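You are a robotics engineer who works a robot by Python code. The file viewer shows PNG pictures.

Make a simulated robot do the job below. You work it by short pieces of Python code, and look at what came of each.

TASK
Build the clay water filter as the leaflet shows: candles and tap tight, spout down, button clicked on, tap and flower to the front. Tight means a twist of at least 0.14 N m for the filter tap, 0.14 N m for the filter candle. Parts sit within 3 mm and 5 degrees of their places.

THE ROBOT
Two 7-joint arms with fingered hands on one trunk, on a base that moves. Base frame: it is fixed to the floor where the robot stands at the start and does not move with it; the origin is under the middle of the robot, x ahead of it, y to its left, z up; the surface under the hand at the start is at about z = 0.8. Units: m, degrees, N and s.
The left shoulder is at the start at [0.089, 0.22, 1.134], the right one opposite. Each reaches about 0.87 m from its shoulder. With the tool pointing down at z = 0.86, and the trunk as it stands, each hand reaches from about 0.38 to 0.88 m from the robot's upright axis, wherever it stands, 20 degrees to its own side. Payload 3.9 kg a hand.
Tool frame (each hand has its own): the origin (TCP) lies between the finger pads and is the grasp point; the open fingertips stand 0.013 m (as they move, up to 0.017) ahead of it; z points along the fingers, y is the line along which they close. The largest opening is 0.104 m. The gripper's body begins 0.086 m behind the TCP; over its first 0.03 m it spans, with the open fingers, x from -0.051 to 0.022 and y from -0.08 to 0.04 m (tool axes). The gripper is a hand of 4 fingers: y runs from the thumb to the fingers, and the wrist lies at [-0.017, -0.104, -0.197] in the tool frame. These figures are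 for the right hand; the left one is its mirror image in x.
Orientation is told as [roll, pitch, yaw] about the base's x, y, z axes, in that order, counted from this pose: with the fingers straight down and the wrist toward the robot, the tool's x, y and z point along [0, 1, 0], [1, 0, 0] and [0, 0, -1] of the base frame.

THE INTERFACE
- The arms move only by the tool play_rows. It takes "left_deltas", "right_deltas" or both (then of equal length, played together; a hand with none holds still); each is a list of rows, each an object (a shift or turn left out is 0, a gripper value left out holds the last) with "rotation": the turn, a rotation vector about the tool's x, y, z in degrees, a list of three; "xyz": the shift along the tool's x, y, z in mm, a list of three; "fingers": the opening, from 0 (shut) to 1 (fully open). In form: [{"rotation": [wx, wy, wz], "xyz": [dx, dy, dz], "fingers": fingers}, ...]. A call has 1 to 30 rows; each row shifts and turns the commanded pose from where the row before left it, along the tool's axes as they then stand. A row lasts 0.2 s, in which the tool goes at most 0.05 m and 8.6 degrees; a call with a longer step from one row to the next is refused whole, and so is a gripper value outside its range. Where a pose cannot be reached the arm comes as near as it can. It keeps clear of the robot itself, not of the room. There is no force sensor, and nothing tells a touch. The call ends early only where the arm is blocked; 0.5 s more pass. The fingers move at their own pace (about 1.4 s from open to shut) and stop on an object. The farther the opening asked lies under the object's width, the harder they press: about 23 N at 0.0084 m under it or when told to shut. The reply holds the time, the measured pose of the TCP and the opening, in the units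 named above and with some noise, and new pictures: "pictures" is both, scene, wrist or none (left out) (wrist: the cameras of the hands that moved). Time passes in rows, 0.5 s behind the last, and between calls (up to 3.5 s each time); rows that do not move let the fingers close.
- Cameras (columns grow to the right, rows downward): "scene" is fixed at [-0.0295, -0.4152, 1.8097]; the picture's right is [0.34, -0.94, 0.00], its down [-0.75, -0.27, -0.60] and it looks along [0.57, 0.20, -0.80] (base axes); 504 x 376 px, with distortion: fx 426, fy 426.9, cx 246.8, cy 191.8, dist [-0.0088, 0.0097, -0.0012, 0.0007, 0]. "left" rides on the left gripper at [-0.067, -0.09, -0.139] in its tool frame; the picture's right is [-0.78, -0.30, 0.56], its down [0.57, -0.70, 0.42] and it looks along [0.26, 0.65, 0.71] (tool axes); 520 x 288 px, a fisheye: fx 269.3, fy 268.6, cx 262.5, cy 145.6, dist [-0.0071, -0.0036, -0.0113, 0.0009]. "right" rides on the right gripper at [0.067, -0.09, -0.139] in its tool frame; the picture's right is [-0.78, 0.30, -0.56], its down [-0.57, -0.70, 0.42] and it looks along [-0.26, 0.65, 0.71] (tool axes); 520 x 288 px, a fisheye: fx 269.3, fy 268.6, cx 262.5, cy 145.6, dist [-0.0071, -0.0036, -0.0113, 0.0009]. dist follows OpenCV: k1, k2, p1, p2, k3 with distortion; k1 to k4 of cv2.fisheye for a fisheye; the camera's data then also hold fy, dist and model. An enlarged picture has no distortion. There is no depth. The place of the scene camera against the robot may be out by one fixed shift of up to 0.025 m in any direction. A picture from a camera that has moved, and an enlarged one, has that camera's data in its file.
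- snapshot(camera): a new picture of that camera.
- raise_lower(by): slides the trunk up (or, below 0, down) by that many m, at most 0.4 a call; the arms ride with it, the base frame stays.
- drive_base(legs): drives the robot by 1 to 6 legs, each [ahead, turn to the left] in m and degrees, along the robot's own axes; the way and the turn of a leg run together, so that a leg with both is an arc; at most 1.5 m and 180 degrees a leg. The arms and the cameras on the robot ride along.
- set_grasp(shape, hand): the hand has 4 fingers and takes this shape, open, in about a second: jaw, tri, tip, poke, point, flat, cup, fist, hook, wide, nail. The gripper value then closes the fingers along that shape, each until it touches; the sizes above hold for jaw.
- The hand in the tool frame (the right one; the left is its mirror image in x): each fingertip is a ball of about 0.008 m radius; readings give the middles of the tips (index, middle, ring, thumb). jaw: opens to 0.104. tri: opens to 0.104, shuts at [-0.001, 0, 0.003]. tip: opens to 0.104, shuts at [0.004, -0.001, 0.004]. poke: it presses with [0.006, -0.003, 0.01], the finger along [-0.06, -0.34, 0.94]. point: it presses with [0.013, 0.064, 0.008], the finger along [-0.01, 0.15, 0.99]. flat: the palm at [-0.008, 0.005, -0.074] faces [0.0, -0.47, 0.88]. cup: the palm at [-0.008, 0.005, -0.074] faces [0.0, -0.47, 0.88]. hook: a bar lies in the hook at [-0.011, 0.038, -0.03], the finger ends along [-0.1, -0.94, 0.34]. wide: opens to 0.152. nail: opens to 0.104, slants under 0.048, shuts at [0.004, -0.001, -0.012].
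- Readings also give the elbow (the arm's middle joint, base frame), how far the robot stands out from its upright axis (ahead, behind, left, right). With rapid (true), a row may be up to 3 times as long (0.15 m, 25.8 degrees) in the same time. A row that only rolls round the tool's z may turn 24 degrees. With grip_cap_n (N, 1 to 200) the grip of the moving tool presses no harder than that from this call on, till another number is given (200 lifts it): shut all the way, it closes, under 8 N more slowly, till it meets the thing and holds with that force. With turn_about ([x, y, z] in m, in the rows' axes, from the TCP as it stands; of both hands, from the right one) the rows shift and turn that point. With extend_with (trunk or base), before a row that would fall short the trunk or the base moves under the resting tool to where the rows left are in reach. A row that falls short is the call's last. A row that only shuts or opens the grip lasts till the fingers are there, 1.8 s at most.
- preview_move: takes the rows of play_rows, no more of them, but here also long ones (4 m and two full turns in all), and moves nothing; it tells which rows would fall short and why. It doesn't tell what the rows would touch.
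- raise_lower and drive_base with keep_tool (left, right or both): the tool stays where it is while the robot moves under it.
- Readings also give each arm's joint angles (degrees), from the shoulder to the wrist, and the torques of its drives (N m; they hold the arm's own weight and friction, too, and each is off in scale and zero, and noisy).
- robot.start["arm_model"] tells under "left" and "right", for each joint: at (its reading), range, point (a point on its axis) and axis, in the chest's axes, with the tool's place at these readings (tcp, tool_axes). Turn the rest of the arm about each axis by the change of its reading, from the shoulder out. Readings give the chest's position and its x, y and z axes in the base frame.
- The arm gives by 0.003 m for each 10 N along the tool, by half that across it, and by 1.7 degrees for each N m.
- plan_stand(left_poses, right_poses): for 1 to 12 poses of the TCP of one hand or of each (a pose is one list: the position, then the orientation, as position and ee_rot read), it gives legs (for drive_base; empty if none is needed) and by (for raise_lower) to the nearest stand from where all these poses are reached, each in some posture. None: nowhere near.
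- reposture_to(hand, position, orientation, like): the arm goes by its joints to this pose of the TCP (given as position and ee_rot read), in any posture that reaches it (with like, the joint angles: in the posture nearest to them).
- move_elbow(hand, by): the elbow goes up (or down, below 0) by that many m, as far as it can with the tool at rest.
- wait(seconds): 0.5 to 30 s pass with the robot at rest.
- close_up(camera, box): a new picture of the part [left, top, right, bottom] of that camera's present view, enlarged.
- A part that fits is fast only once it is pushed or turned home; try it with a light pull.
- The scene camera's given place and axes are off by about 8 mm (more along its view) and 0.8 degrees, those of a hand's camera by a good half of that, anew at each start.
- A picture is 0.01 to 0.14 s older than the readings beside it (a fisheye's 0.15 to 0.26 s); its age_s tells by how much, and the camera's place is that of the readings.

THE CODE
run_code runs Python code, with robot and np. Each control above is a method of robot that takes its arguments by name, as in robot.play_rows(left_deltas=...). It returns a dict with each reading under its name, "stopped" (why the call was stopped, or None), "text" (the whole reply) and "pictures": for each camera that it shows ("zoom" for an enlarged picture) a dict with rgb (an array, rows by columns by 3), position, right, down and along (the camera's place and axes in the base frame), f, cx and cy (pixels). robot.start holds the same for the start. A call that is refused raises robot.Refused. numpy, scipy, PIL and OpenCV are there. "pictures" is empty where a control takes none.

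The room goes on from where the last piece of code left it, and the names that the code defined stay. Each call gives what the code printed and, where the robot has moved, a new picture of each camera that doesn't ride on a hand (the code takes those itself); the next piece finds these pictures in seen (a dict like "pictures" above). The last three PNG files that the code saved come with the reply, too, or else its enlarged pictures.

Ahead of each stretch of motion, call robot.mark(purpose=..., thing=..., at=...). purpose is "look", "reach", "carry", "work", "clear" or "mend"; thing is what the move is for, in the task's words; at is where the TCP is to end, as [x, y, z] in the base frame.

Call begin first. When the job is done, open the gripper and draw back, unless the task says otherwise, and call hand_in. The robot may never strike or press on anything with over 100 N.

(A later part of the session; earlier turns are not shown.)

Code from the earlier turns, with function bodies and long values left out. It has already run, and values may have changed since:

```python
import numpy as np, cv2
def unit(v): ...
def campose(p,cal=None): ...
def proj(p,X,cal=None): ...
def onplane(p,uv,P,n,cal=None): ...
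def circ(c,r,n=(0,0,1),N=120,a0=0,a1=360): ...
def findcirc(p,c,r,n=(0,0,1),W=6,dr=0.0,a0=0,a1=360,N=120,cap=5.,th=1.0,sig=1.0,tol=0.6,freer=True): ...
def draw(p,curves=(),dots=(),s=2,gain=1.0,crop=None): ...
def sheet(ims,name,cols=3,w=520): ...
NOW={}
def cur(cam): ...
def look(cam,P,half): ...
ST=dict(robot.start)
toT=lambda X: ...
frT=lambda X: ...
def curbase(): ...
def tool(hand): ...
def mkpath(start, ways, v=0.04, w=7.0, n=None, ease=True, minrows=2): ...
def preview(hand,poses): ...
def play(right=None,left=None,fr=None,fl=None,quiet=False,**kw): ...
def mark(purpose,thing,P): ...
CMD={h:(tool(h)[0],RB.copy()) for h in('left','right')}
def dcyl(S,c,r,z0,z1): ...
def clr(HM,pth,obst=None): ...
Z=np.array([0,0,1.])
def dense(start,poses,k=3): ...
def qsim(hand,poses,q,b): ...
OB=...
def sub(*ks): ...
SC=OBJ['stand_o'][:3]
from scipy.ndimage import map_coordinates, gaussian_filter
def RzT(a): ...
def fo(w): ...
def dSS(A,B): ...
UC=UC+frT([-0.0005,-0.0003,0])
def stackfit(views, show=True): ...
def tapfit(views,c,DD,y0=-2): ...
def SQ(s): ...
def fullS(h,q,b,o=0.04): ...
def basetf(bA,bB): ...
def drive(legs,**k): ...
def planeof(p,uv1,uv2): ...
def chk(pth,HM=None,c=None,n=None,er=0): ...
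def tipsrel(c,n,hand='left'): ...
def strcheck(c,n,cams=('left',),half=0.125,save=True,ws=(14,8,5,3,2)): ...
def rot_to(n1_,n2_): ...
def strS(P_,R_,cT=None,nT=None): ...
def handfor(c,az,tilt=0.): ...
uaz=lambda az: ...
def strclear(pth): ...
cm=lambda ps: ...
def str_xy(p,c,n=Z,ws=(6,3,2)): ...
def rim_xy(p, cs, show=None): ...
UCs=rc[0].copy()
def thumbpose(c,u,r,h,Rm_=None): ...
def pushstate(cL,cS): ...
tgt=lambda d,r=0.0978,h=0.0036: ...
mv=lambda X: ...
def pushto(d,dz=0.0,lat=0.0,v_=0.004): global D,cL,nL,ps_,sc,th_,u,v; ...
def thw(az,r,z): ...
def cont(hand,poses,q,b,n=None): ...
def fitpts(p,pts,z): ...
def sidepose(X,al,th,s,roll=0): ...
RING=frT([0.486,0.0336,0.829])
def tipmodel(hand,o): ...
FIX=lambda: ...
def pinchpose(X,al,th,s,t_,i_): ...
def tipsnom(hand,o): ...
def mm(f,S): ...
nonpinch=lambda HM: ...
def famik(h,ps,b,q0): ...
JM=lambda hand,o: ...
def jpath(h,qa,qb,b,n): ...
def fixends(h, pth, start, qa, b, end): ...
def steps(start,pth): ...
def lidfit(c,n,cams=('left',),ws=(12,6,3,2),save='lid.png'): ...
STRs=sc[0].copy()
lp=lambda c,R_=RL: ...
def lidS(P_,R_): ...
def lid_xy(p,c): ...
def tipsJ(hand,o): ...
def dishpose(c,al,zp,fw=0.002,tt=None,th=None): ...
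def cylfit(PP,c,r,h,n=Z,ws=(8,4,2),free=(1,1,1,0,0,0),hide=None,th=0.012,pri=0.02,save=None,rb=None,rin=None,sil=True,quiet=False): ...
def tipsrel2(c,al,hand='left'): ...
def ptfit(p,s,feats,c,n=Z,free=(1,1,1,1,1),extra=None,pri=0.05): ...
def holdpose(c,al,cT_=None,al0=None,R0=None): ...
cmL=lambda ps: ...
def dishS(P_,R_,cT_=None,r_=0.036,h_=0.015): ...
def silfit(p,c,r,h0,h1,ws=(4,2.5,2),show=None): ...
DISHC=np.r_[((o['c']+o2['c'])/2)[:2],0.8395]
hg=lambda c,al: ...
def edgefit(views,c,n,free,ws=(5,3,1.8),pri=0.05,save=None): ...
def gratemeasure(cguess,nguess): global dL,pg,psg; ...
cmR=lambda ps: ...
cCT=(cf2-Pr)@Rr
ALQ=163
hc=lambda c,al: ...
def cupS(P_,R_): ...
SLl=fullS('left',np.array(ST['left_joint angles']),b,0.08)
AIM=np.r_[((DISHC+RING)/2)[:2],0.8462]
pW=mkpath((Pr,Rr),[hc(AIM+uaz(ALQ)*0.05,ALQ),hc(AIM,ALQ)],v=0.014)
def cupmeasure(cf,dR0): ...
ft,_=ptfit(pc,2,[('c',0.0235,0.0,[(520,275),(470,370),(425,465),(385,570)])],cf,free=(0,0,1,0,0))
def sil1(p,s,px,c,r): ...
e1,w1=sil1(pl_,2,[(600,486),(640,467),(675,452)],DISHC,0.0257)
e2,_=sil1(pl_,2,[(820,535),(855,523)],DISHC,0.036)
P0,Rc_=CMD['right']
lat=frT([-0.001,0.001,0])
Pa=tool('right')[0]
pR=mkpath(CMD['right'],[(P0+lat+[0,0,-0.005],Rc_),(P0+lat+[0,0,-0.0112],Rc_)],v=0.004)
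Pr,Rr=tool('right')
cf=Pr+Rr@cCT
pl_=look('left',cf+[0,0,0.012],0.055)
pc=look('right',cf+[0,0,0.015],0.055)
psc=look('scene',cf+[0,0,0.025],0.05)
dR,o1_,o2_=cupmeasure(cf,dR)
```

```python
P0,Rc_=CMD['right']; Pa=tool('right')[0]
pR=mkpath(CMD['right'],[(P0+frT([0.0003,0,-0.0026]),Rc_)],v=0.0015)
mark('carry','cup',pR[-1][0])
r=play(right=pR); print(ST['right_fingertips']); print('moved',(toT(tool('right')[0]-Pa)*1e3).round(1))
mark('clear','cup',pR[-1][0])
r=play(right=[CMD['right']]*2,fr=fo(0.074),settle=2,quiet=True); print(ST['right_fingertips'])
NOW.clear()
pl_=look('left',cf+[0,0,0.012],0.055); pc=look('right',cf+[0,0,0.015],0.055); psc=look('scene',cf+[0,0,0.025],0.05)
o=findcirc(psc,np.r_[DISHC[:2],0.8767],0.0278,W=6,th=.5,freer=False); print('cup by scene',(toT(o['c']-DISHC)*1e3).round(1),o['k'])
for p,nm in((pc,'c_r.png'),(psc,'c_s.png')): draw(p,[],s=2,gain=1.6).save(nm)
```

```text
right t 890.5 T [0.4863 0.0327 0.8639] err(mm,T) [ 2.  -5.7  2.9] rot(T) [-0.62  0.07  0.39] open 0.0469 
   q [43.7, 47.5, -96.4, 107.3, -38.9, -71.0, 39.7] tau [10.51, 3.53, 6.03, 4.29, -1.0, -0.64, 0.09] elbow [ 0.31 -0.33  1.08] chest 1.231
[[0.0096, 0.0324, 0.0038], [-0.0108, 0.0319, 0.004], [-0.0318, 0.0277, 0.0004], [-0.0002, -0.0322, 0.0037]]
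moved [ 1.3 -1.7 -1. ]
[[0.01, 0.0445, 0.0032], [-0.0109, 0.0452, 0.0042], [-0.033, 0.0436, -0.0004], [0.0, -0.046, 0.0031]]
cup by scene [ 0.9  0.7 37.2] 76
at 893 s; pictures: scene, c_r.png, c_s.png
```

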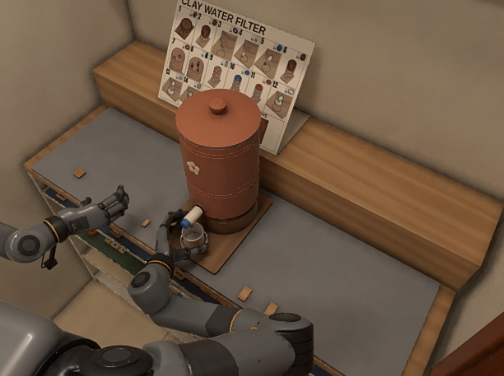

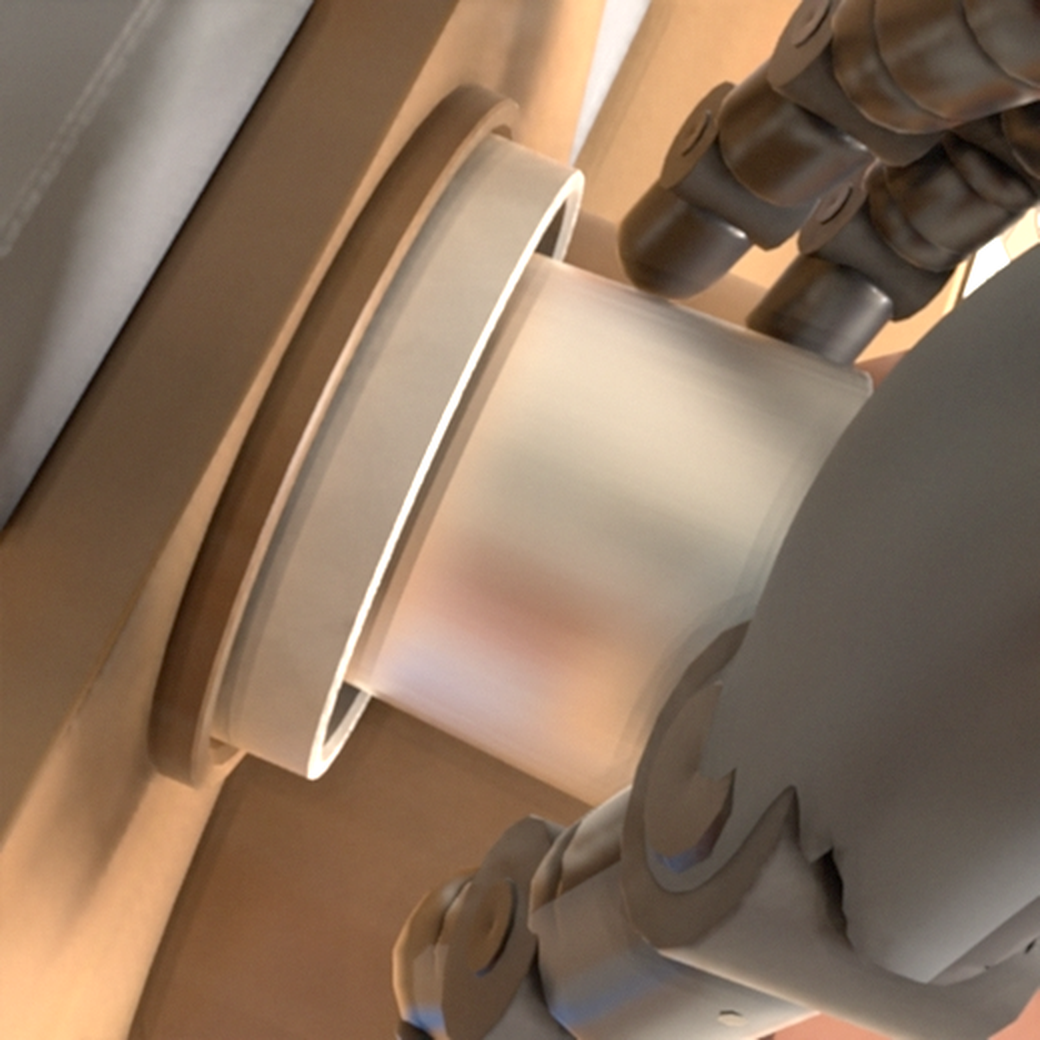

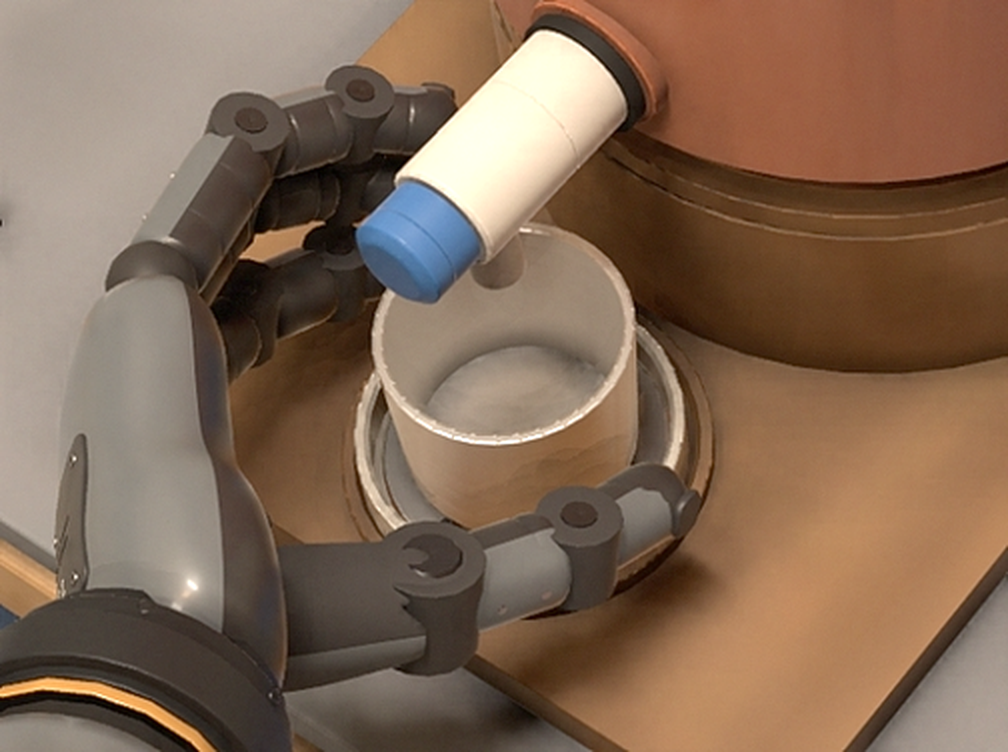

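```python
Pr,Rr=tool('right'); erR=Pr-CMD['right'][0]; R0_=CMD['right']
OB['cup']=lambda S:dcyl(S,o['c'],.0278,.8,.877)
Rrest=(frT([0.405,-0.20,0.93]),RzT(-12)@R0_[1])
pR=mkpath(R0_,[(R0_[0]+uaz(ALQ)*0.035+[0,0,0.005],R0_[1]),(R0_[0]+uaz(ALQ+6)*0.082+[0,0,0.008],R0_[1]),(frT([0.385,-0.06,0.90]),RzT(-5)@R0_[1]),Rrest],v=0.026)
cl_=clr(JM('right',0.074),[(P_+erR,R_) for P_,R_ in dense(R0_,pR)],sub('pots','tap','spout','plate','table','dish','cup')); print(len(pR),cl_)
b=curbase(); s=qsim('right',pR,np.array(ST['right_joint angles']),b); print(SQ(s),'to left arm',min(dSS(fullS('right',q,b,0.074),SLl) for q in s['Q']))
print(preview('right',pR)['text'][:60])
```

```text
16 {'pots': (13.5, 0), 'tap': (24.1, 0), 'spout': (24.5, 0), 'plate': (20.5, 0), 'dish': (8.0, 0), 'cup': (5.7, 0)}
e0.000 m7 q6 72 dq6 env0.054 torso0.021 [23, 92, -93, 137, -57, -74, 54] to left arm 0.06321396728191717
preview: every row is in reach
right 
every row is in reach
right fingertips at the last pose, as
at 893 s; pictures: scene
```

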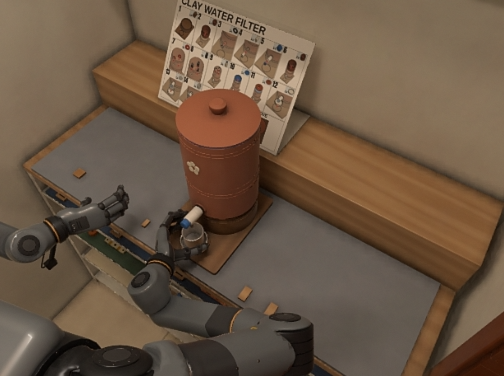

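```python
Rrest=(frT([0.455,-0.24,0.90]),RzT(-10)@R0_[1])
pR=mkpath(R0_,[(R0_[0]+uaz(ALQ)*0.035+[0,0,0.005],R0_[1]),(R0_[0]+uaz(ALQ+4)*0.072+[0,0,0.007],R0_[1]),(frT([0.408,-0.04,0.88]),RzT(-3)@R0_[1]),Rrest],v=0.026)
cl_=clr(JM('right',0.074),[(P_+erR,R_) for P_,R_ in dense(R0_,pR)],sub('pots','tap','spout','plate','table','dish','cup')); print(len(pR),cl_)
late=clr(JM('right',0.074),[(P_+erR,R_) for P_,R_ in dense(R0_,pR)][12:],sub('pots','tap','spout','plate','table','dish','cup')); print(late)
s=qsim('right',pR,np.array(ST['right_joint angles']),b); print(SQ(s),'to left arm',min(dSS(fullS('right',q,b,0.074),SLl) for q in s['Q']))
if min(v[0] for v in late.values())>8 and s['m']>12 and 'every row' in preview('right',pR)['text']:
    mark('clear','cup',Rrest[0])
    r=play(right=pR); NOW.clear()
    ps_=look('scene',frT([0.57,0.035,1.0]),0.24); draw(ps_,[],s=2,gain=1.5).save('fin_s.png')
    psc=look('scene',DISHC+[0,0,0.03],0.06); draw(psc,[],s=2,gain=1.6).save('c_s.png')
    pl_=look('left',frT([0.53,0.035,0.90]),0.11); draw(pl_,[],s=2,gain=1.6).save('g_l.png')
```

```text
17 {'pots': (13.5, 0), 'tap': (23.7, 18), 'spout': (24.4, 0), 'plate': (20.6, 0), 'dish': (8.0, 0), 'cup': (5.7, 0)}
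{'tap': (23.7, 6), 'cup': (24.3, 6)}
e0.000 m16 q6 63 dq6 env0.054 torso0.049 [26, 95, -92, 126, -60, -63, 66] to left arm 0.0638194927223778
preview: every row is in reach
right 
right t 896.4 T [ 0.4553 -0.245   0.905 ] err(mm,T) [ 0.3 -5.   5. ] rot(T) [-0.54  0.09  0.43] open 0.0739 
   q [34.9, 96.6, -101.9, 126.6, -60.0, -63.5, 67.0] tau [4.72, 9.01, 3.27, 2.31, -0.32, -1.09, 0.04] elbow [ 0.2  -0.47  1.25] chest 1.2303
at 896 s; pictures: scene, fin_s.png, c_s.png, g_l.png
```

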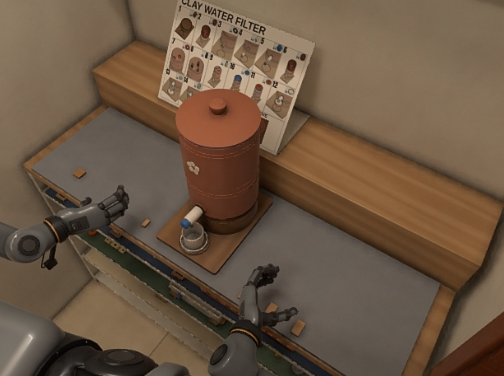

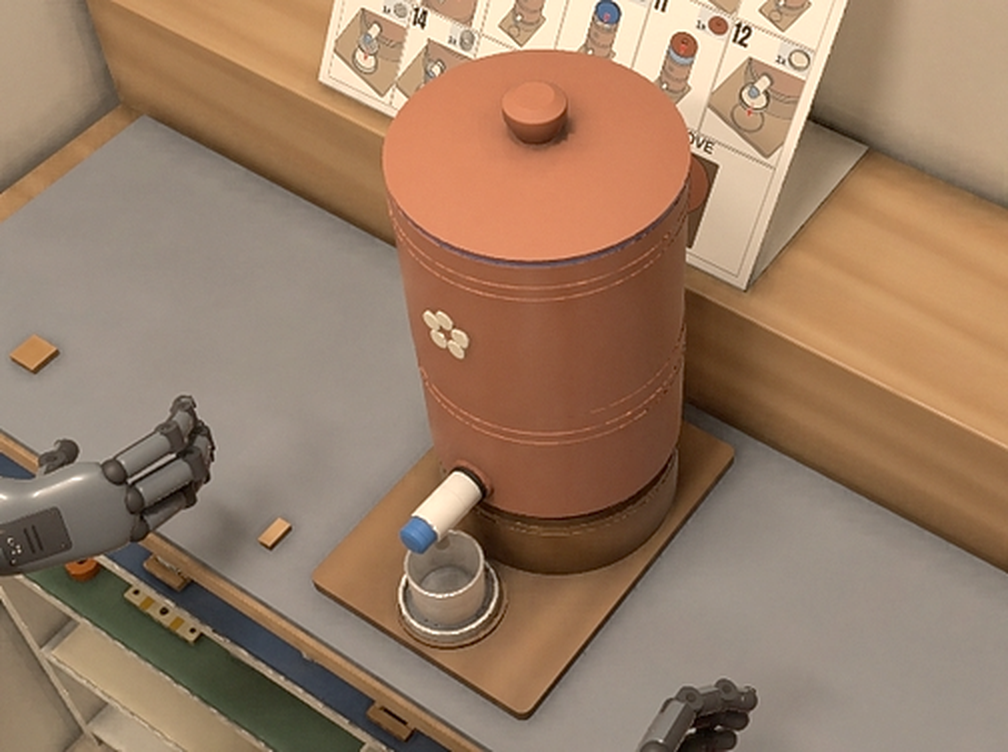

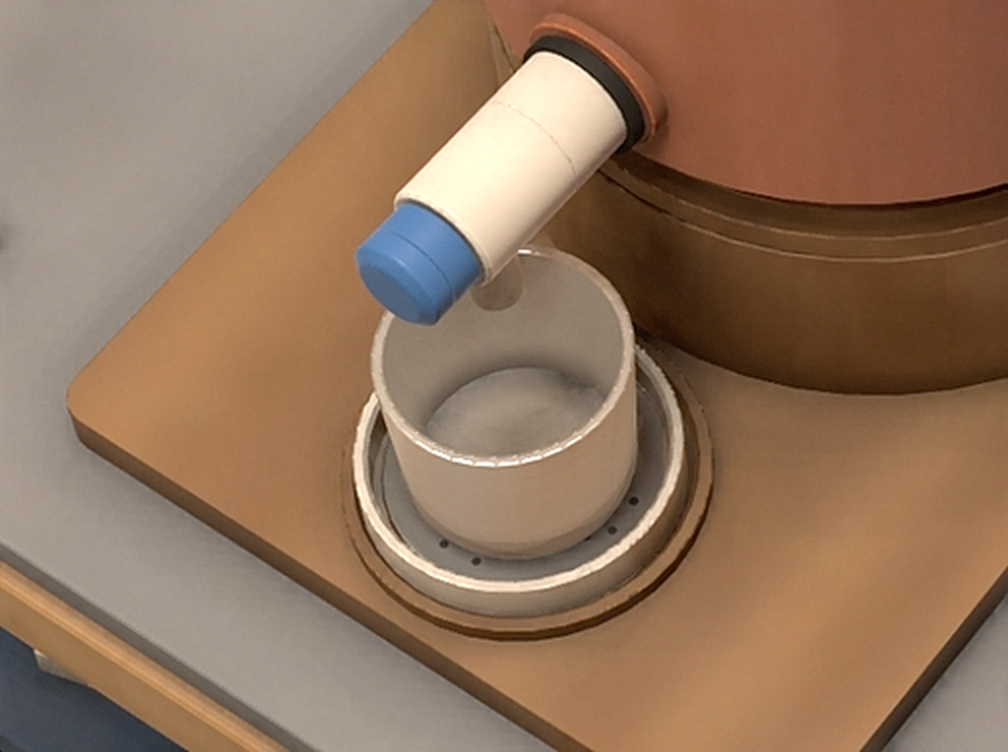

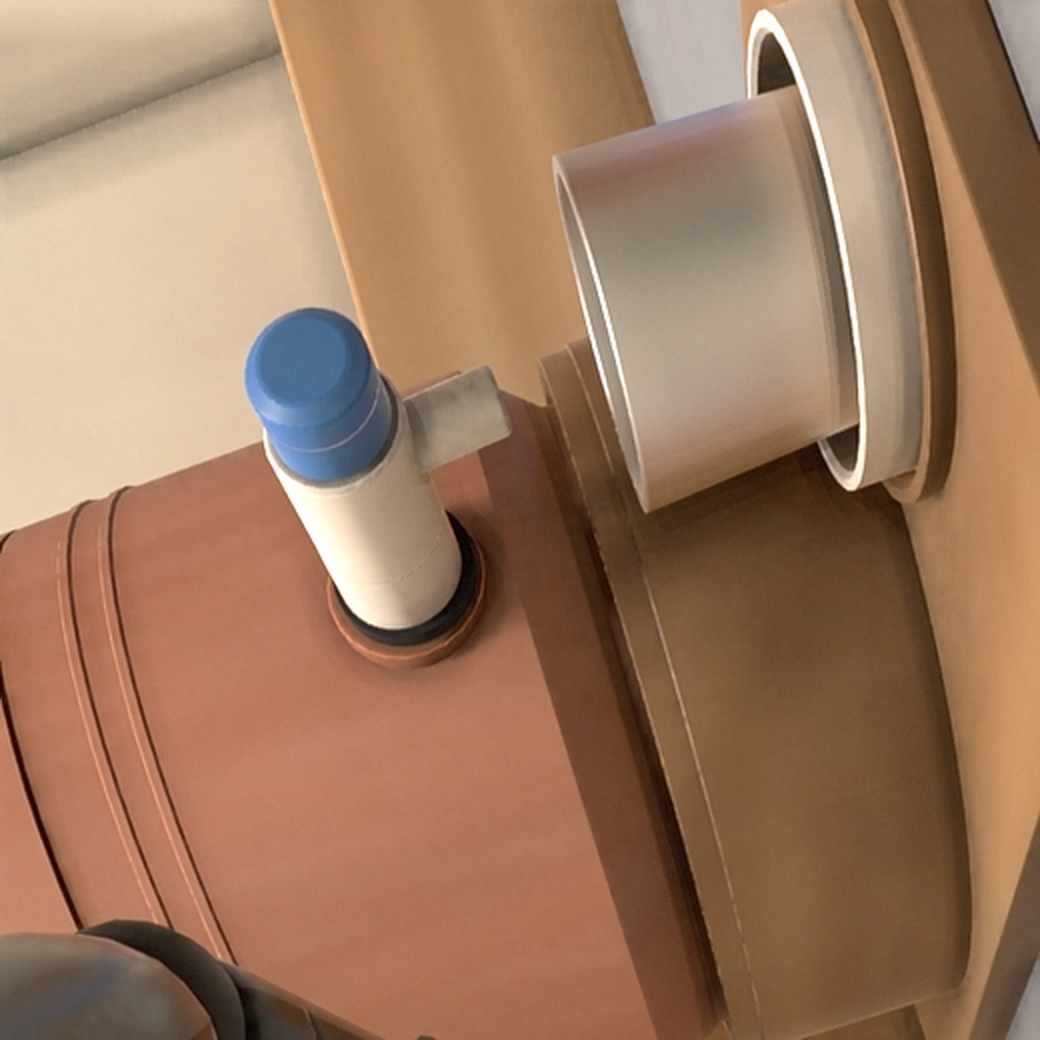

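```python
psl=look('scene',UC,0.11); ol=lid_xy(psl,np.r_[STRs[:2],1.1665]); print('lid',toT(ol[0]).round(4),ol[1:])
psc=look('scene',DISHC+[0,0,0.02],0.055)
oc=findcirc(psc,np.r_[DISHC[:2],0.8767],0.0278,W=5,th=.5,freer=False); od=findcirc(psc,DISHC,0.036,W=3,th=.5,freer=False); org=findcirc(psc,RING,0.0407,W=3,th=.5,freer=False)
print('cup',toT(oc['c']).round(4),'dish',toT(od['c']).round(4),'ring',toT(org['c']).round(4))
plc=look('left',DISHC+[0,0,0.02],0.06)
xd,_=silfit(plc,DISHC,0.036,(0.002,0.007),(0.002,0.007),ws=(8,4,2)); xc,_=silfit(plc,np.r_[DISHC[:2],0.87],0.027,(0.002,0.008),(0.002,0.008),ws=(8,4,2))
v=unit((DISHC-campose(plc)[0])*[1,1,0]); print('left cam: cup-dish sideways mm',round(1e3*(xc-xd)@np.cross(Z,v),1))
```

```text
lid [0.6191 0.035  1.1665] (167, 0.21584101764055585)
cup [0.4857 0.0345 0.8767] dish [0.485  0.0341 0.8395] ring [0.4862 0.034  0.829 ]
left cam: cup-dish sideways mm 0.2
at 896 s; pictures: 2494_zoom.png, 2495_zoom.png, 2496_zoom.png
```

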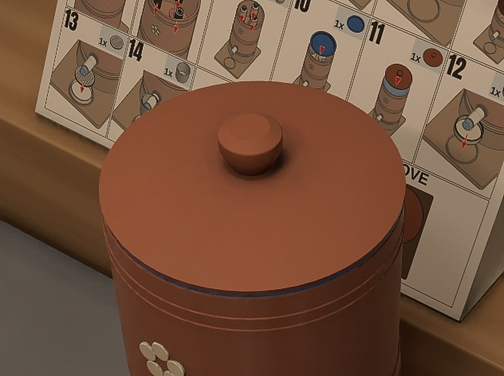

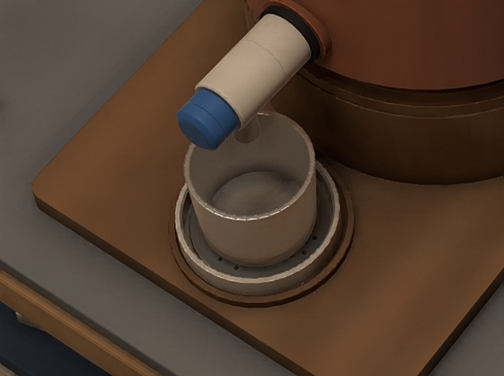

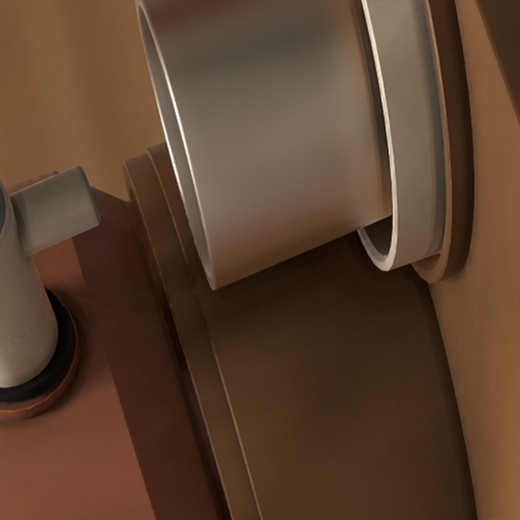

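```python
print('stand',toT(SC).round(4))
Pst=np.r_[SC[:2],0.915]
views=[(look('scene',Pst,0.125),dict(base=(195,290),top=(200,295))),(look('left',Pst,0.135),dict(base=(85,150),top=(80,160))),(look('right',Pst,0.135),dict(base=(205,290),top=(200,295)))]
x,ims=stackfit(views); sheet(ims,'stack.png',3,660)
potc=SC+frT(np.r_[x[2:4],0])/1e3; DD={k:x[10+3*i:13+3*i]/1e3 for i,k in enumerate(('scene','left','right'))}
stand=SC+frT(np.r_[x[:2],0])/1e3
print('lid - stand mm',(toT(ol[0]-stand)*1e3).round(1)[:2],'strainer - stand',(toT(STRs-stand)*1e3).round(1)[:2],'upper rim - stand',(toT(UCs-stand)*1e3).round(1)[:2])
try:
    xt,imt=tapfit([(k,look(k,frT([0.495,0.0335,0.928]),0.045)) for k in ('scene','left','right')],potc,DD); sheet(imt,'tap.png',3,660)
except Exception as e: print('tapfit',e)
```

```text
stand [0.6204 0.0334 0.8883]
stand [2.82 2.77] pot [5.65 5.37] pot-stand [2.83 2.6 ] dims [ 92.4  90.8 886.7  92.6 896.   93.2] cams [ 0.   0.   0.  -6.  -3.4  0.6 -5.7 -0.7  1. ] res 0.26 [56, 59, 60, 25, 25, 60, 56, 21, 21, 11, 56, 56, 24, 10, 21]
lid - stand mm [-4.1 -1.1] strainer - stand [-3.9 -1.2] upper rim - stand [-5.6 -1.4]
tap yaw 0.20 z 928.4 r 11.9
at 896 s; pictures: stack.png, tap.png
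```

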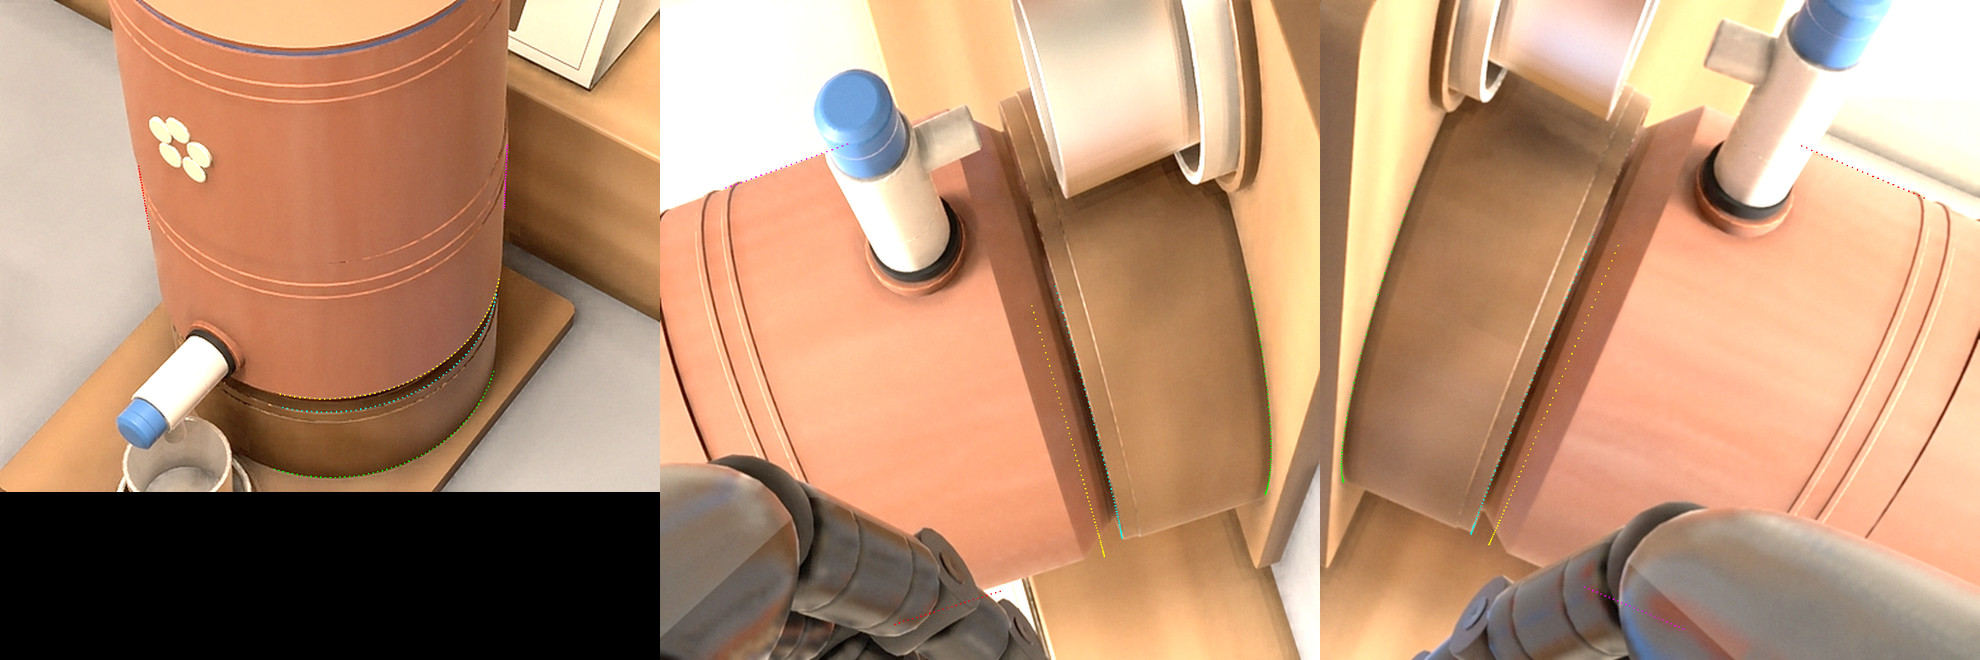

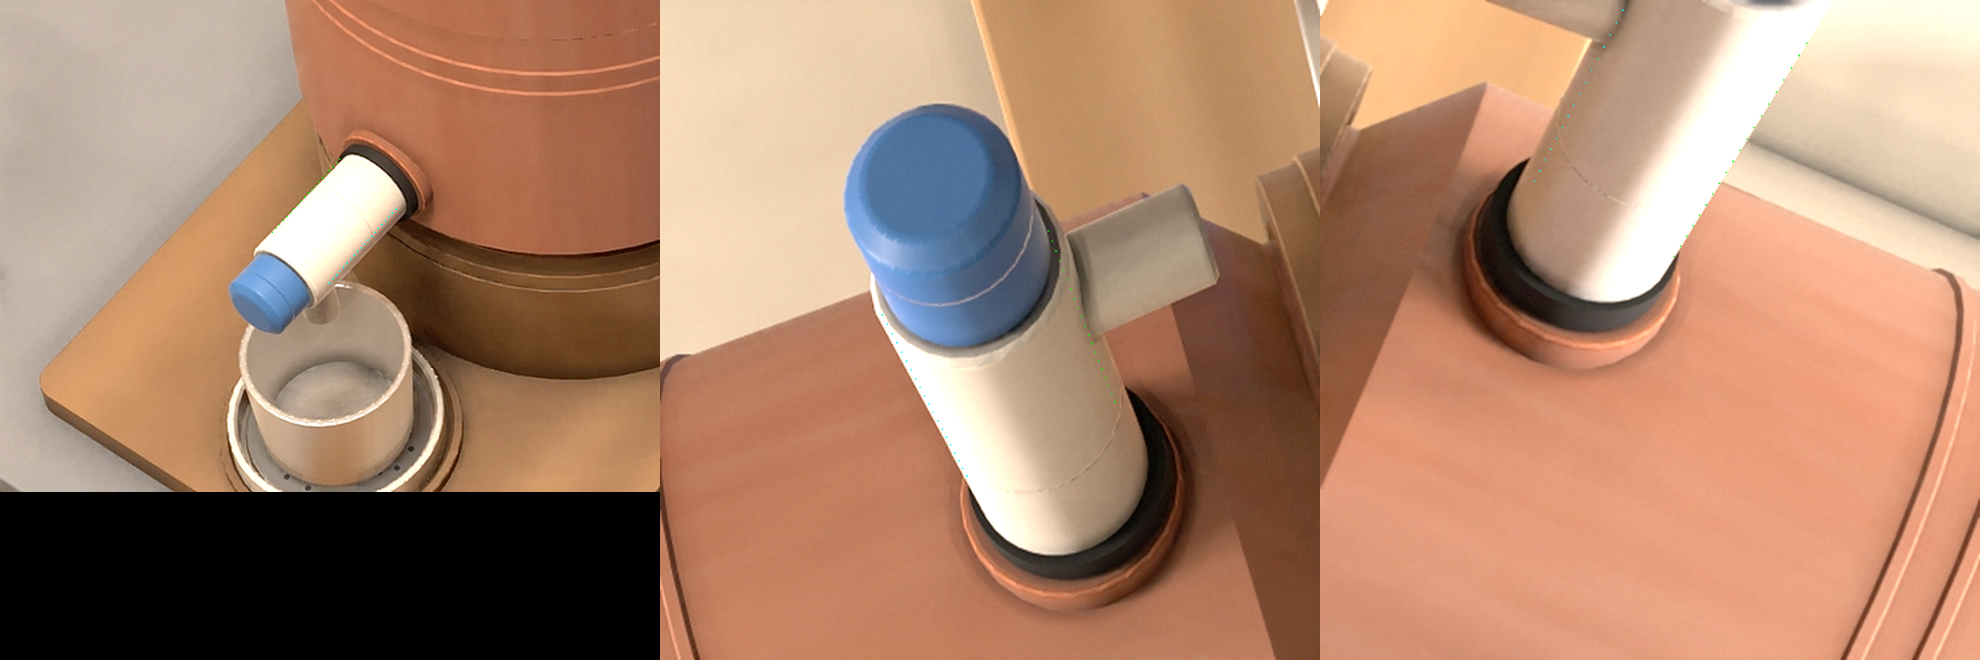

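```python
def sides(cam,c,specs):
    out={}; ims=[]
    o=campose(cur(cam))[0]; v=(o-c)*[1,1,0]; L=np.linalg.norm(v); v/=L; wv=np.cross(Z,v)
    for sg in (1,-1):
        ca=0.09/L; Xc=np.r_[(c+0.09*(v*ca+wv*np.sqrt(1-ca*ca)*sg))[:2],0.896]; p=look(cam,Xc,0.03); o=campose(p)[0]; Q=[]
        for nm,r_,z0,z1 in specs:
            ca=r_/L; X=np.array([np.r_[(c+r_*(v*ca+wv*np.sqrt(1-ca*ca)*sg))[:2],z] for z in np.linspace(z0,z1,14)])
            uv=proj(p,X); d=unit(uv[-1]-uv[0]); cn=np.tile([-d[1],d[0]],(14,1)); w=0.0045*p['f']/np.linalg.norm(Xc-o)
            s=np.arange(-w,w,0.2); q=uv[None]+s[:,None,None]*cn[None]; A_=np.asarray(p['rgb'],float)
            g=sum((map_coordinates(A_[...,k],[(q+1*cn)[...,1],(q+1*cn)[...,0]],order=1)-map_coordinates(A_[...,k],[(q-1*cn)[...,1],(q-1*cn)[...,0]],order=1)).mean(1)**2 for k in range(3))
            qq=uv+s[g.argmax()]*cn; Q.append(qq)
            D=np.array([unit((onplane(p,a,Xc,unit(Xc-o))-o)*[1,1,0]) for a in qq]); out[nm,sg]=np.mean([abs((o-c)@np.cross(Z,d_)) for d_ in D])
        ims.append(draw(p,[],Q,s=1,gain=1.6))
    print(cam,'across',toT(wv).round(2),{k:round(v_*1e3,2) for k,v_ in out.items()})
    return wv,{nm:(out[nm,1]-out[nm,-1])/2 for nm,*_ in specs},ims
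specs=[('stand',0.0886,0.8815,0.886),('pot',0.0917,0.904,0.912)]
cS=np.r_[((SC+UCs)/2)[:2],0]; A_=[];B_=[];ims=[]
for cam in ('left','right'):
    wv,d,im=sides(cam,cS,specs); ims+=im; A_.append(toT(wv)[:2]); B_.append(d['pot']-d['stand'])
print('across mm',np.round(np.array(B_)*1e3,2),'pot - stand (a,b) mm',(np.linalg.solve(np.array(A_),np.array(B_))*1e3).round(1))
sheet(ims,'stack.png',4,480)
```

```text
left across [-0.48 -0.88  0.  ] {('stand', 1): np.float64(88.45), ('pot', 1): np.float64(90.91), ('stand', -1): np.float64(88.25), ('pot', -1): np.float64(91.22)}
right across [ 0.65 -0.76  0.  ] {('stand', 1): np.float64(89.09), ('pot', 1): np.float64(91.18), ('stand', -1): np.float64(91.36), ('pot', -1): np.float64(91.96)}
across mm [-0.26  0.74] pot - stand (a,b) mm [ 0.9 -0.2]
at 896 s; pictures: stack.png
```

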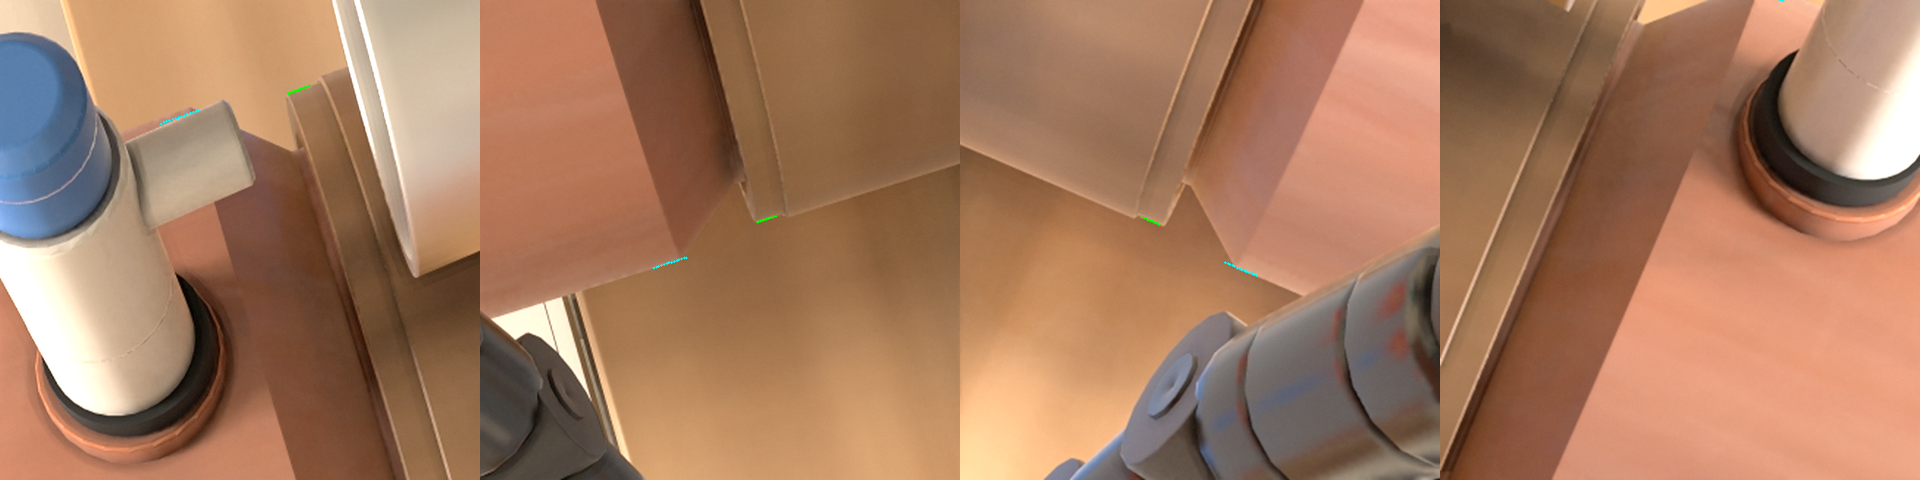

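```python
from PIL import Image
r = robot.snapshot(camera="scene")
p = r["pictures"]["scene"]
Image.fromarray(np.asarray(p["rgb"]).astype(np.uint8)).resize((1008,752), Image.LANCZOS).save("final_scene.png")
rl = robot.snapshot(camera="left")
Image.fromarray(np.asarray(rl["pictures"]["left"]["rgb"]).astype(np.uint8)).resize((1040,576), Image.LANCZOS).save("final_left.png")
rr = robot.snapshot(camera="right")
Image.fromarray(np.asarray(rr["pictures"]["right"]["rgb"]).astype(np.uint8)).resize((1040,576), Image.LANCZOS).save("final_right.png")
print(r["text"][:1200])
```

```text
taken
at 896 s; pictures: final_scene.png, final_left.png, final_right.png
```

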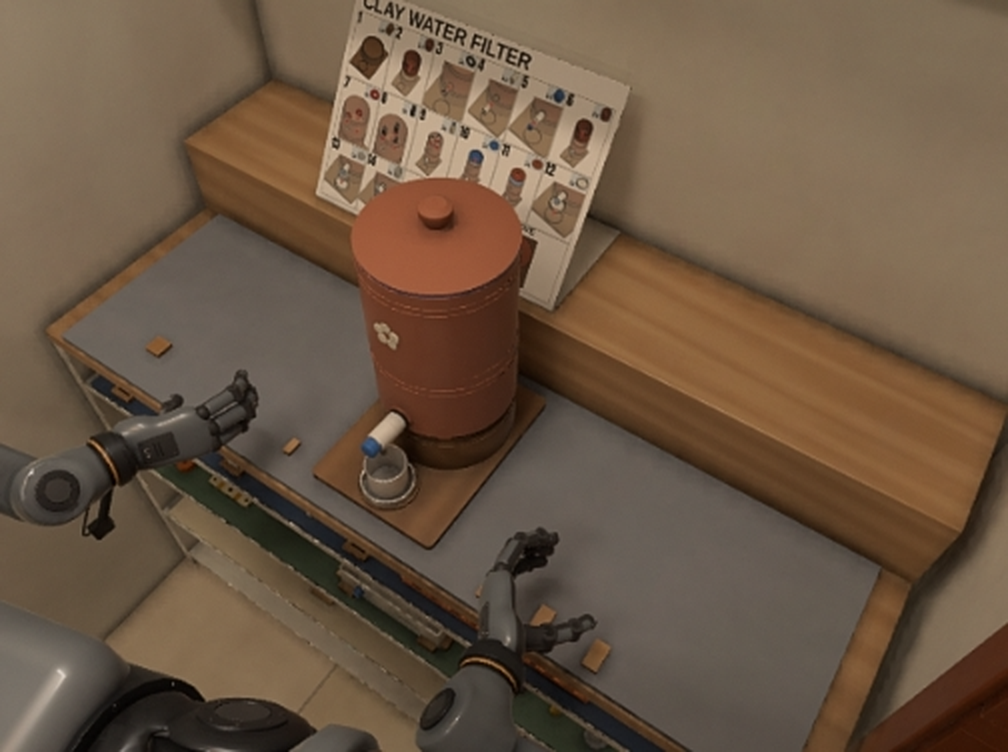

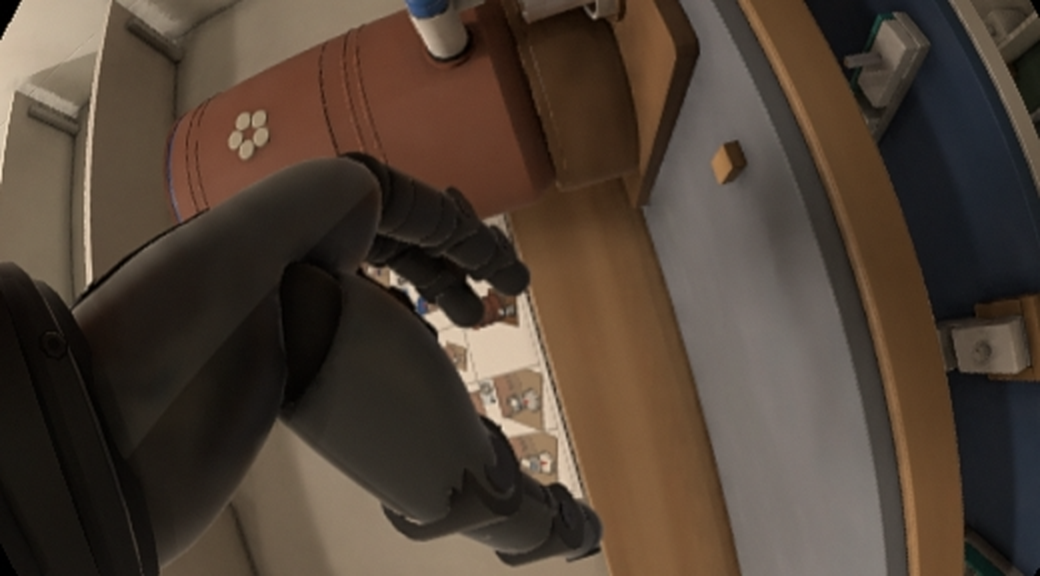

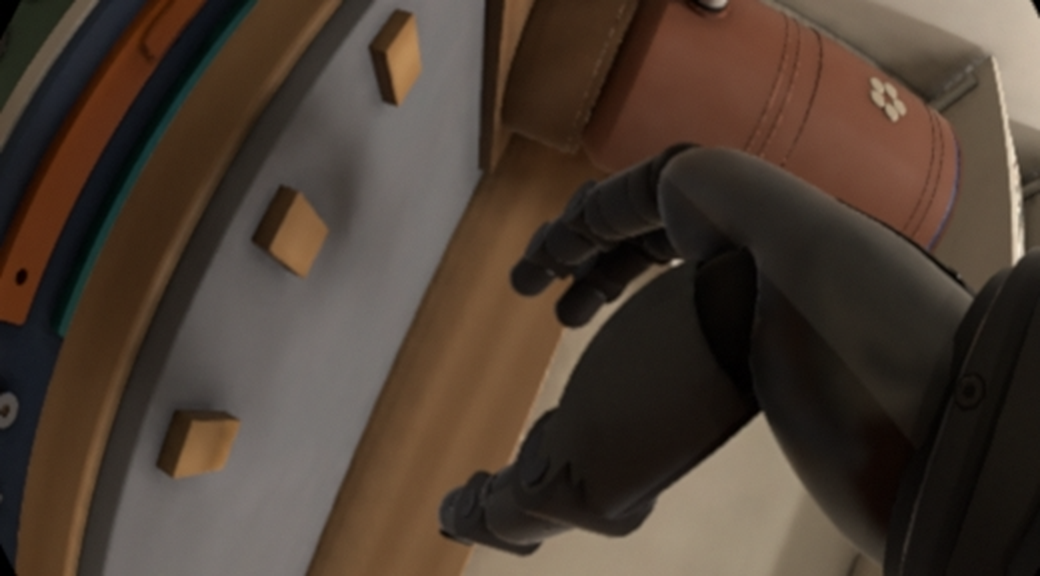

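Request:
hand_in()

```text
Handed in.
```

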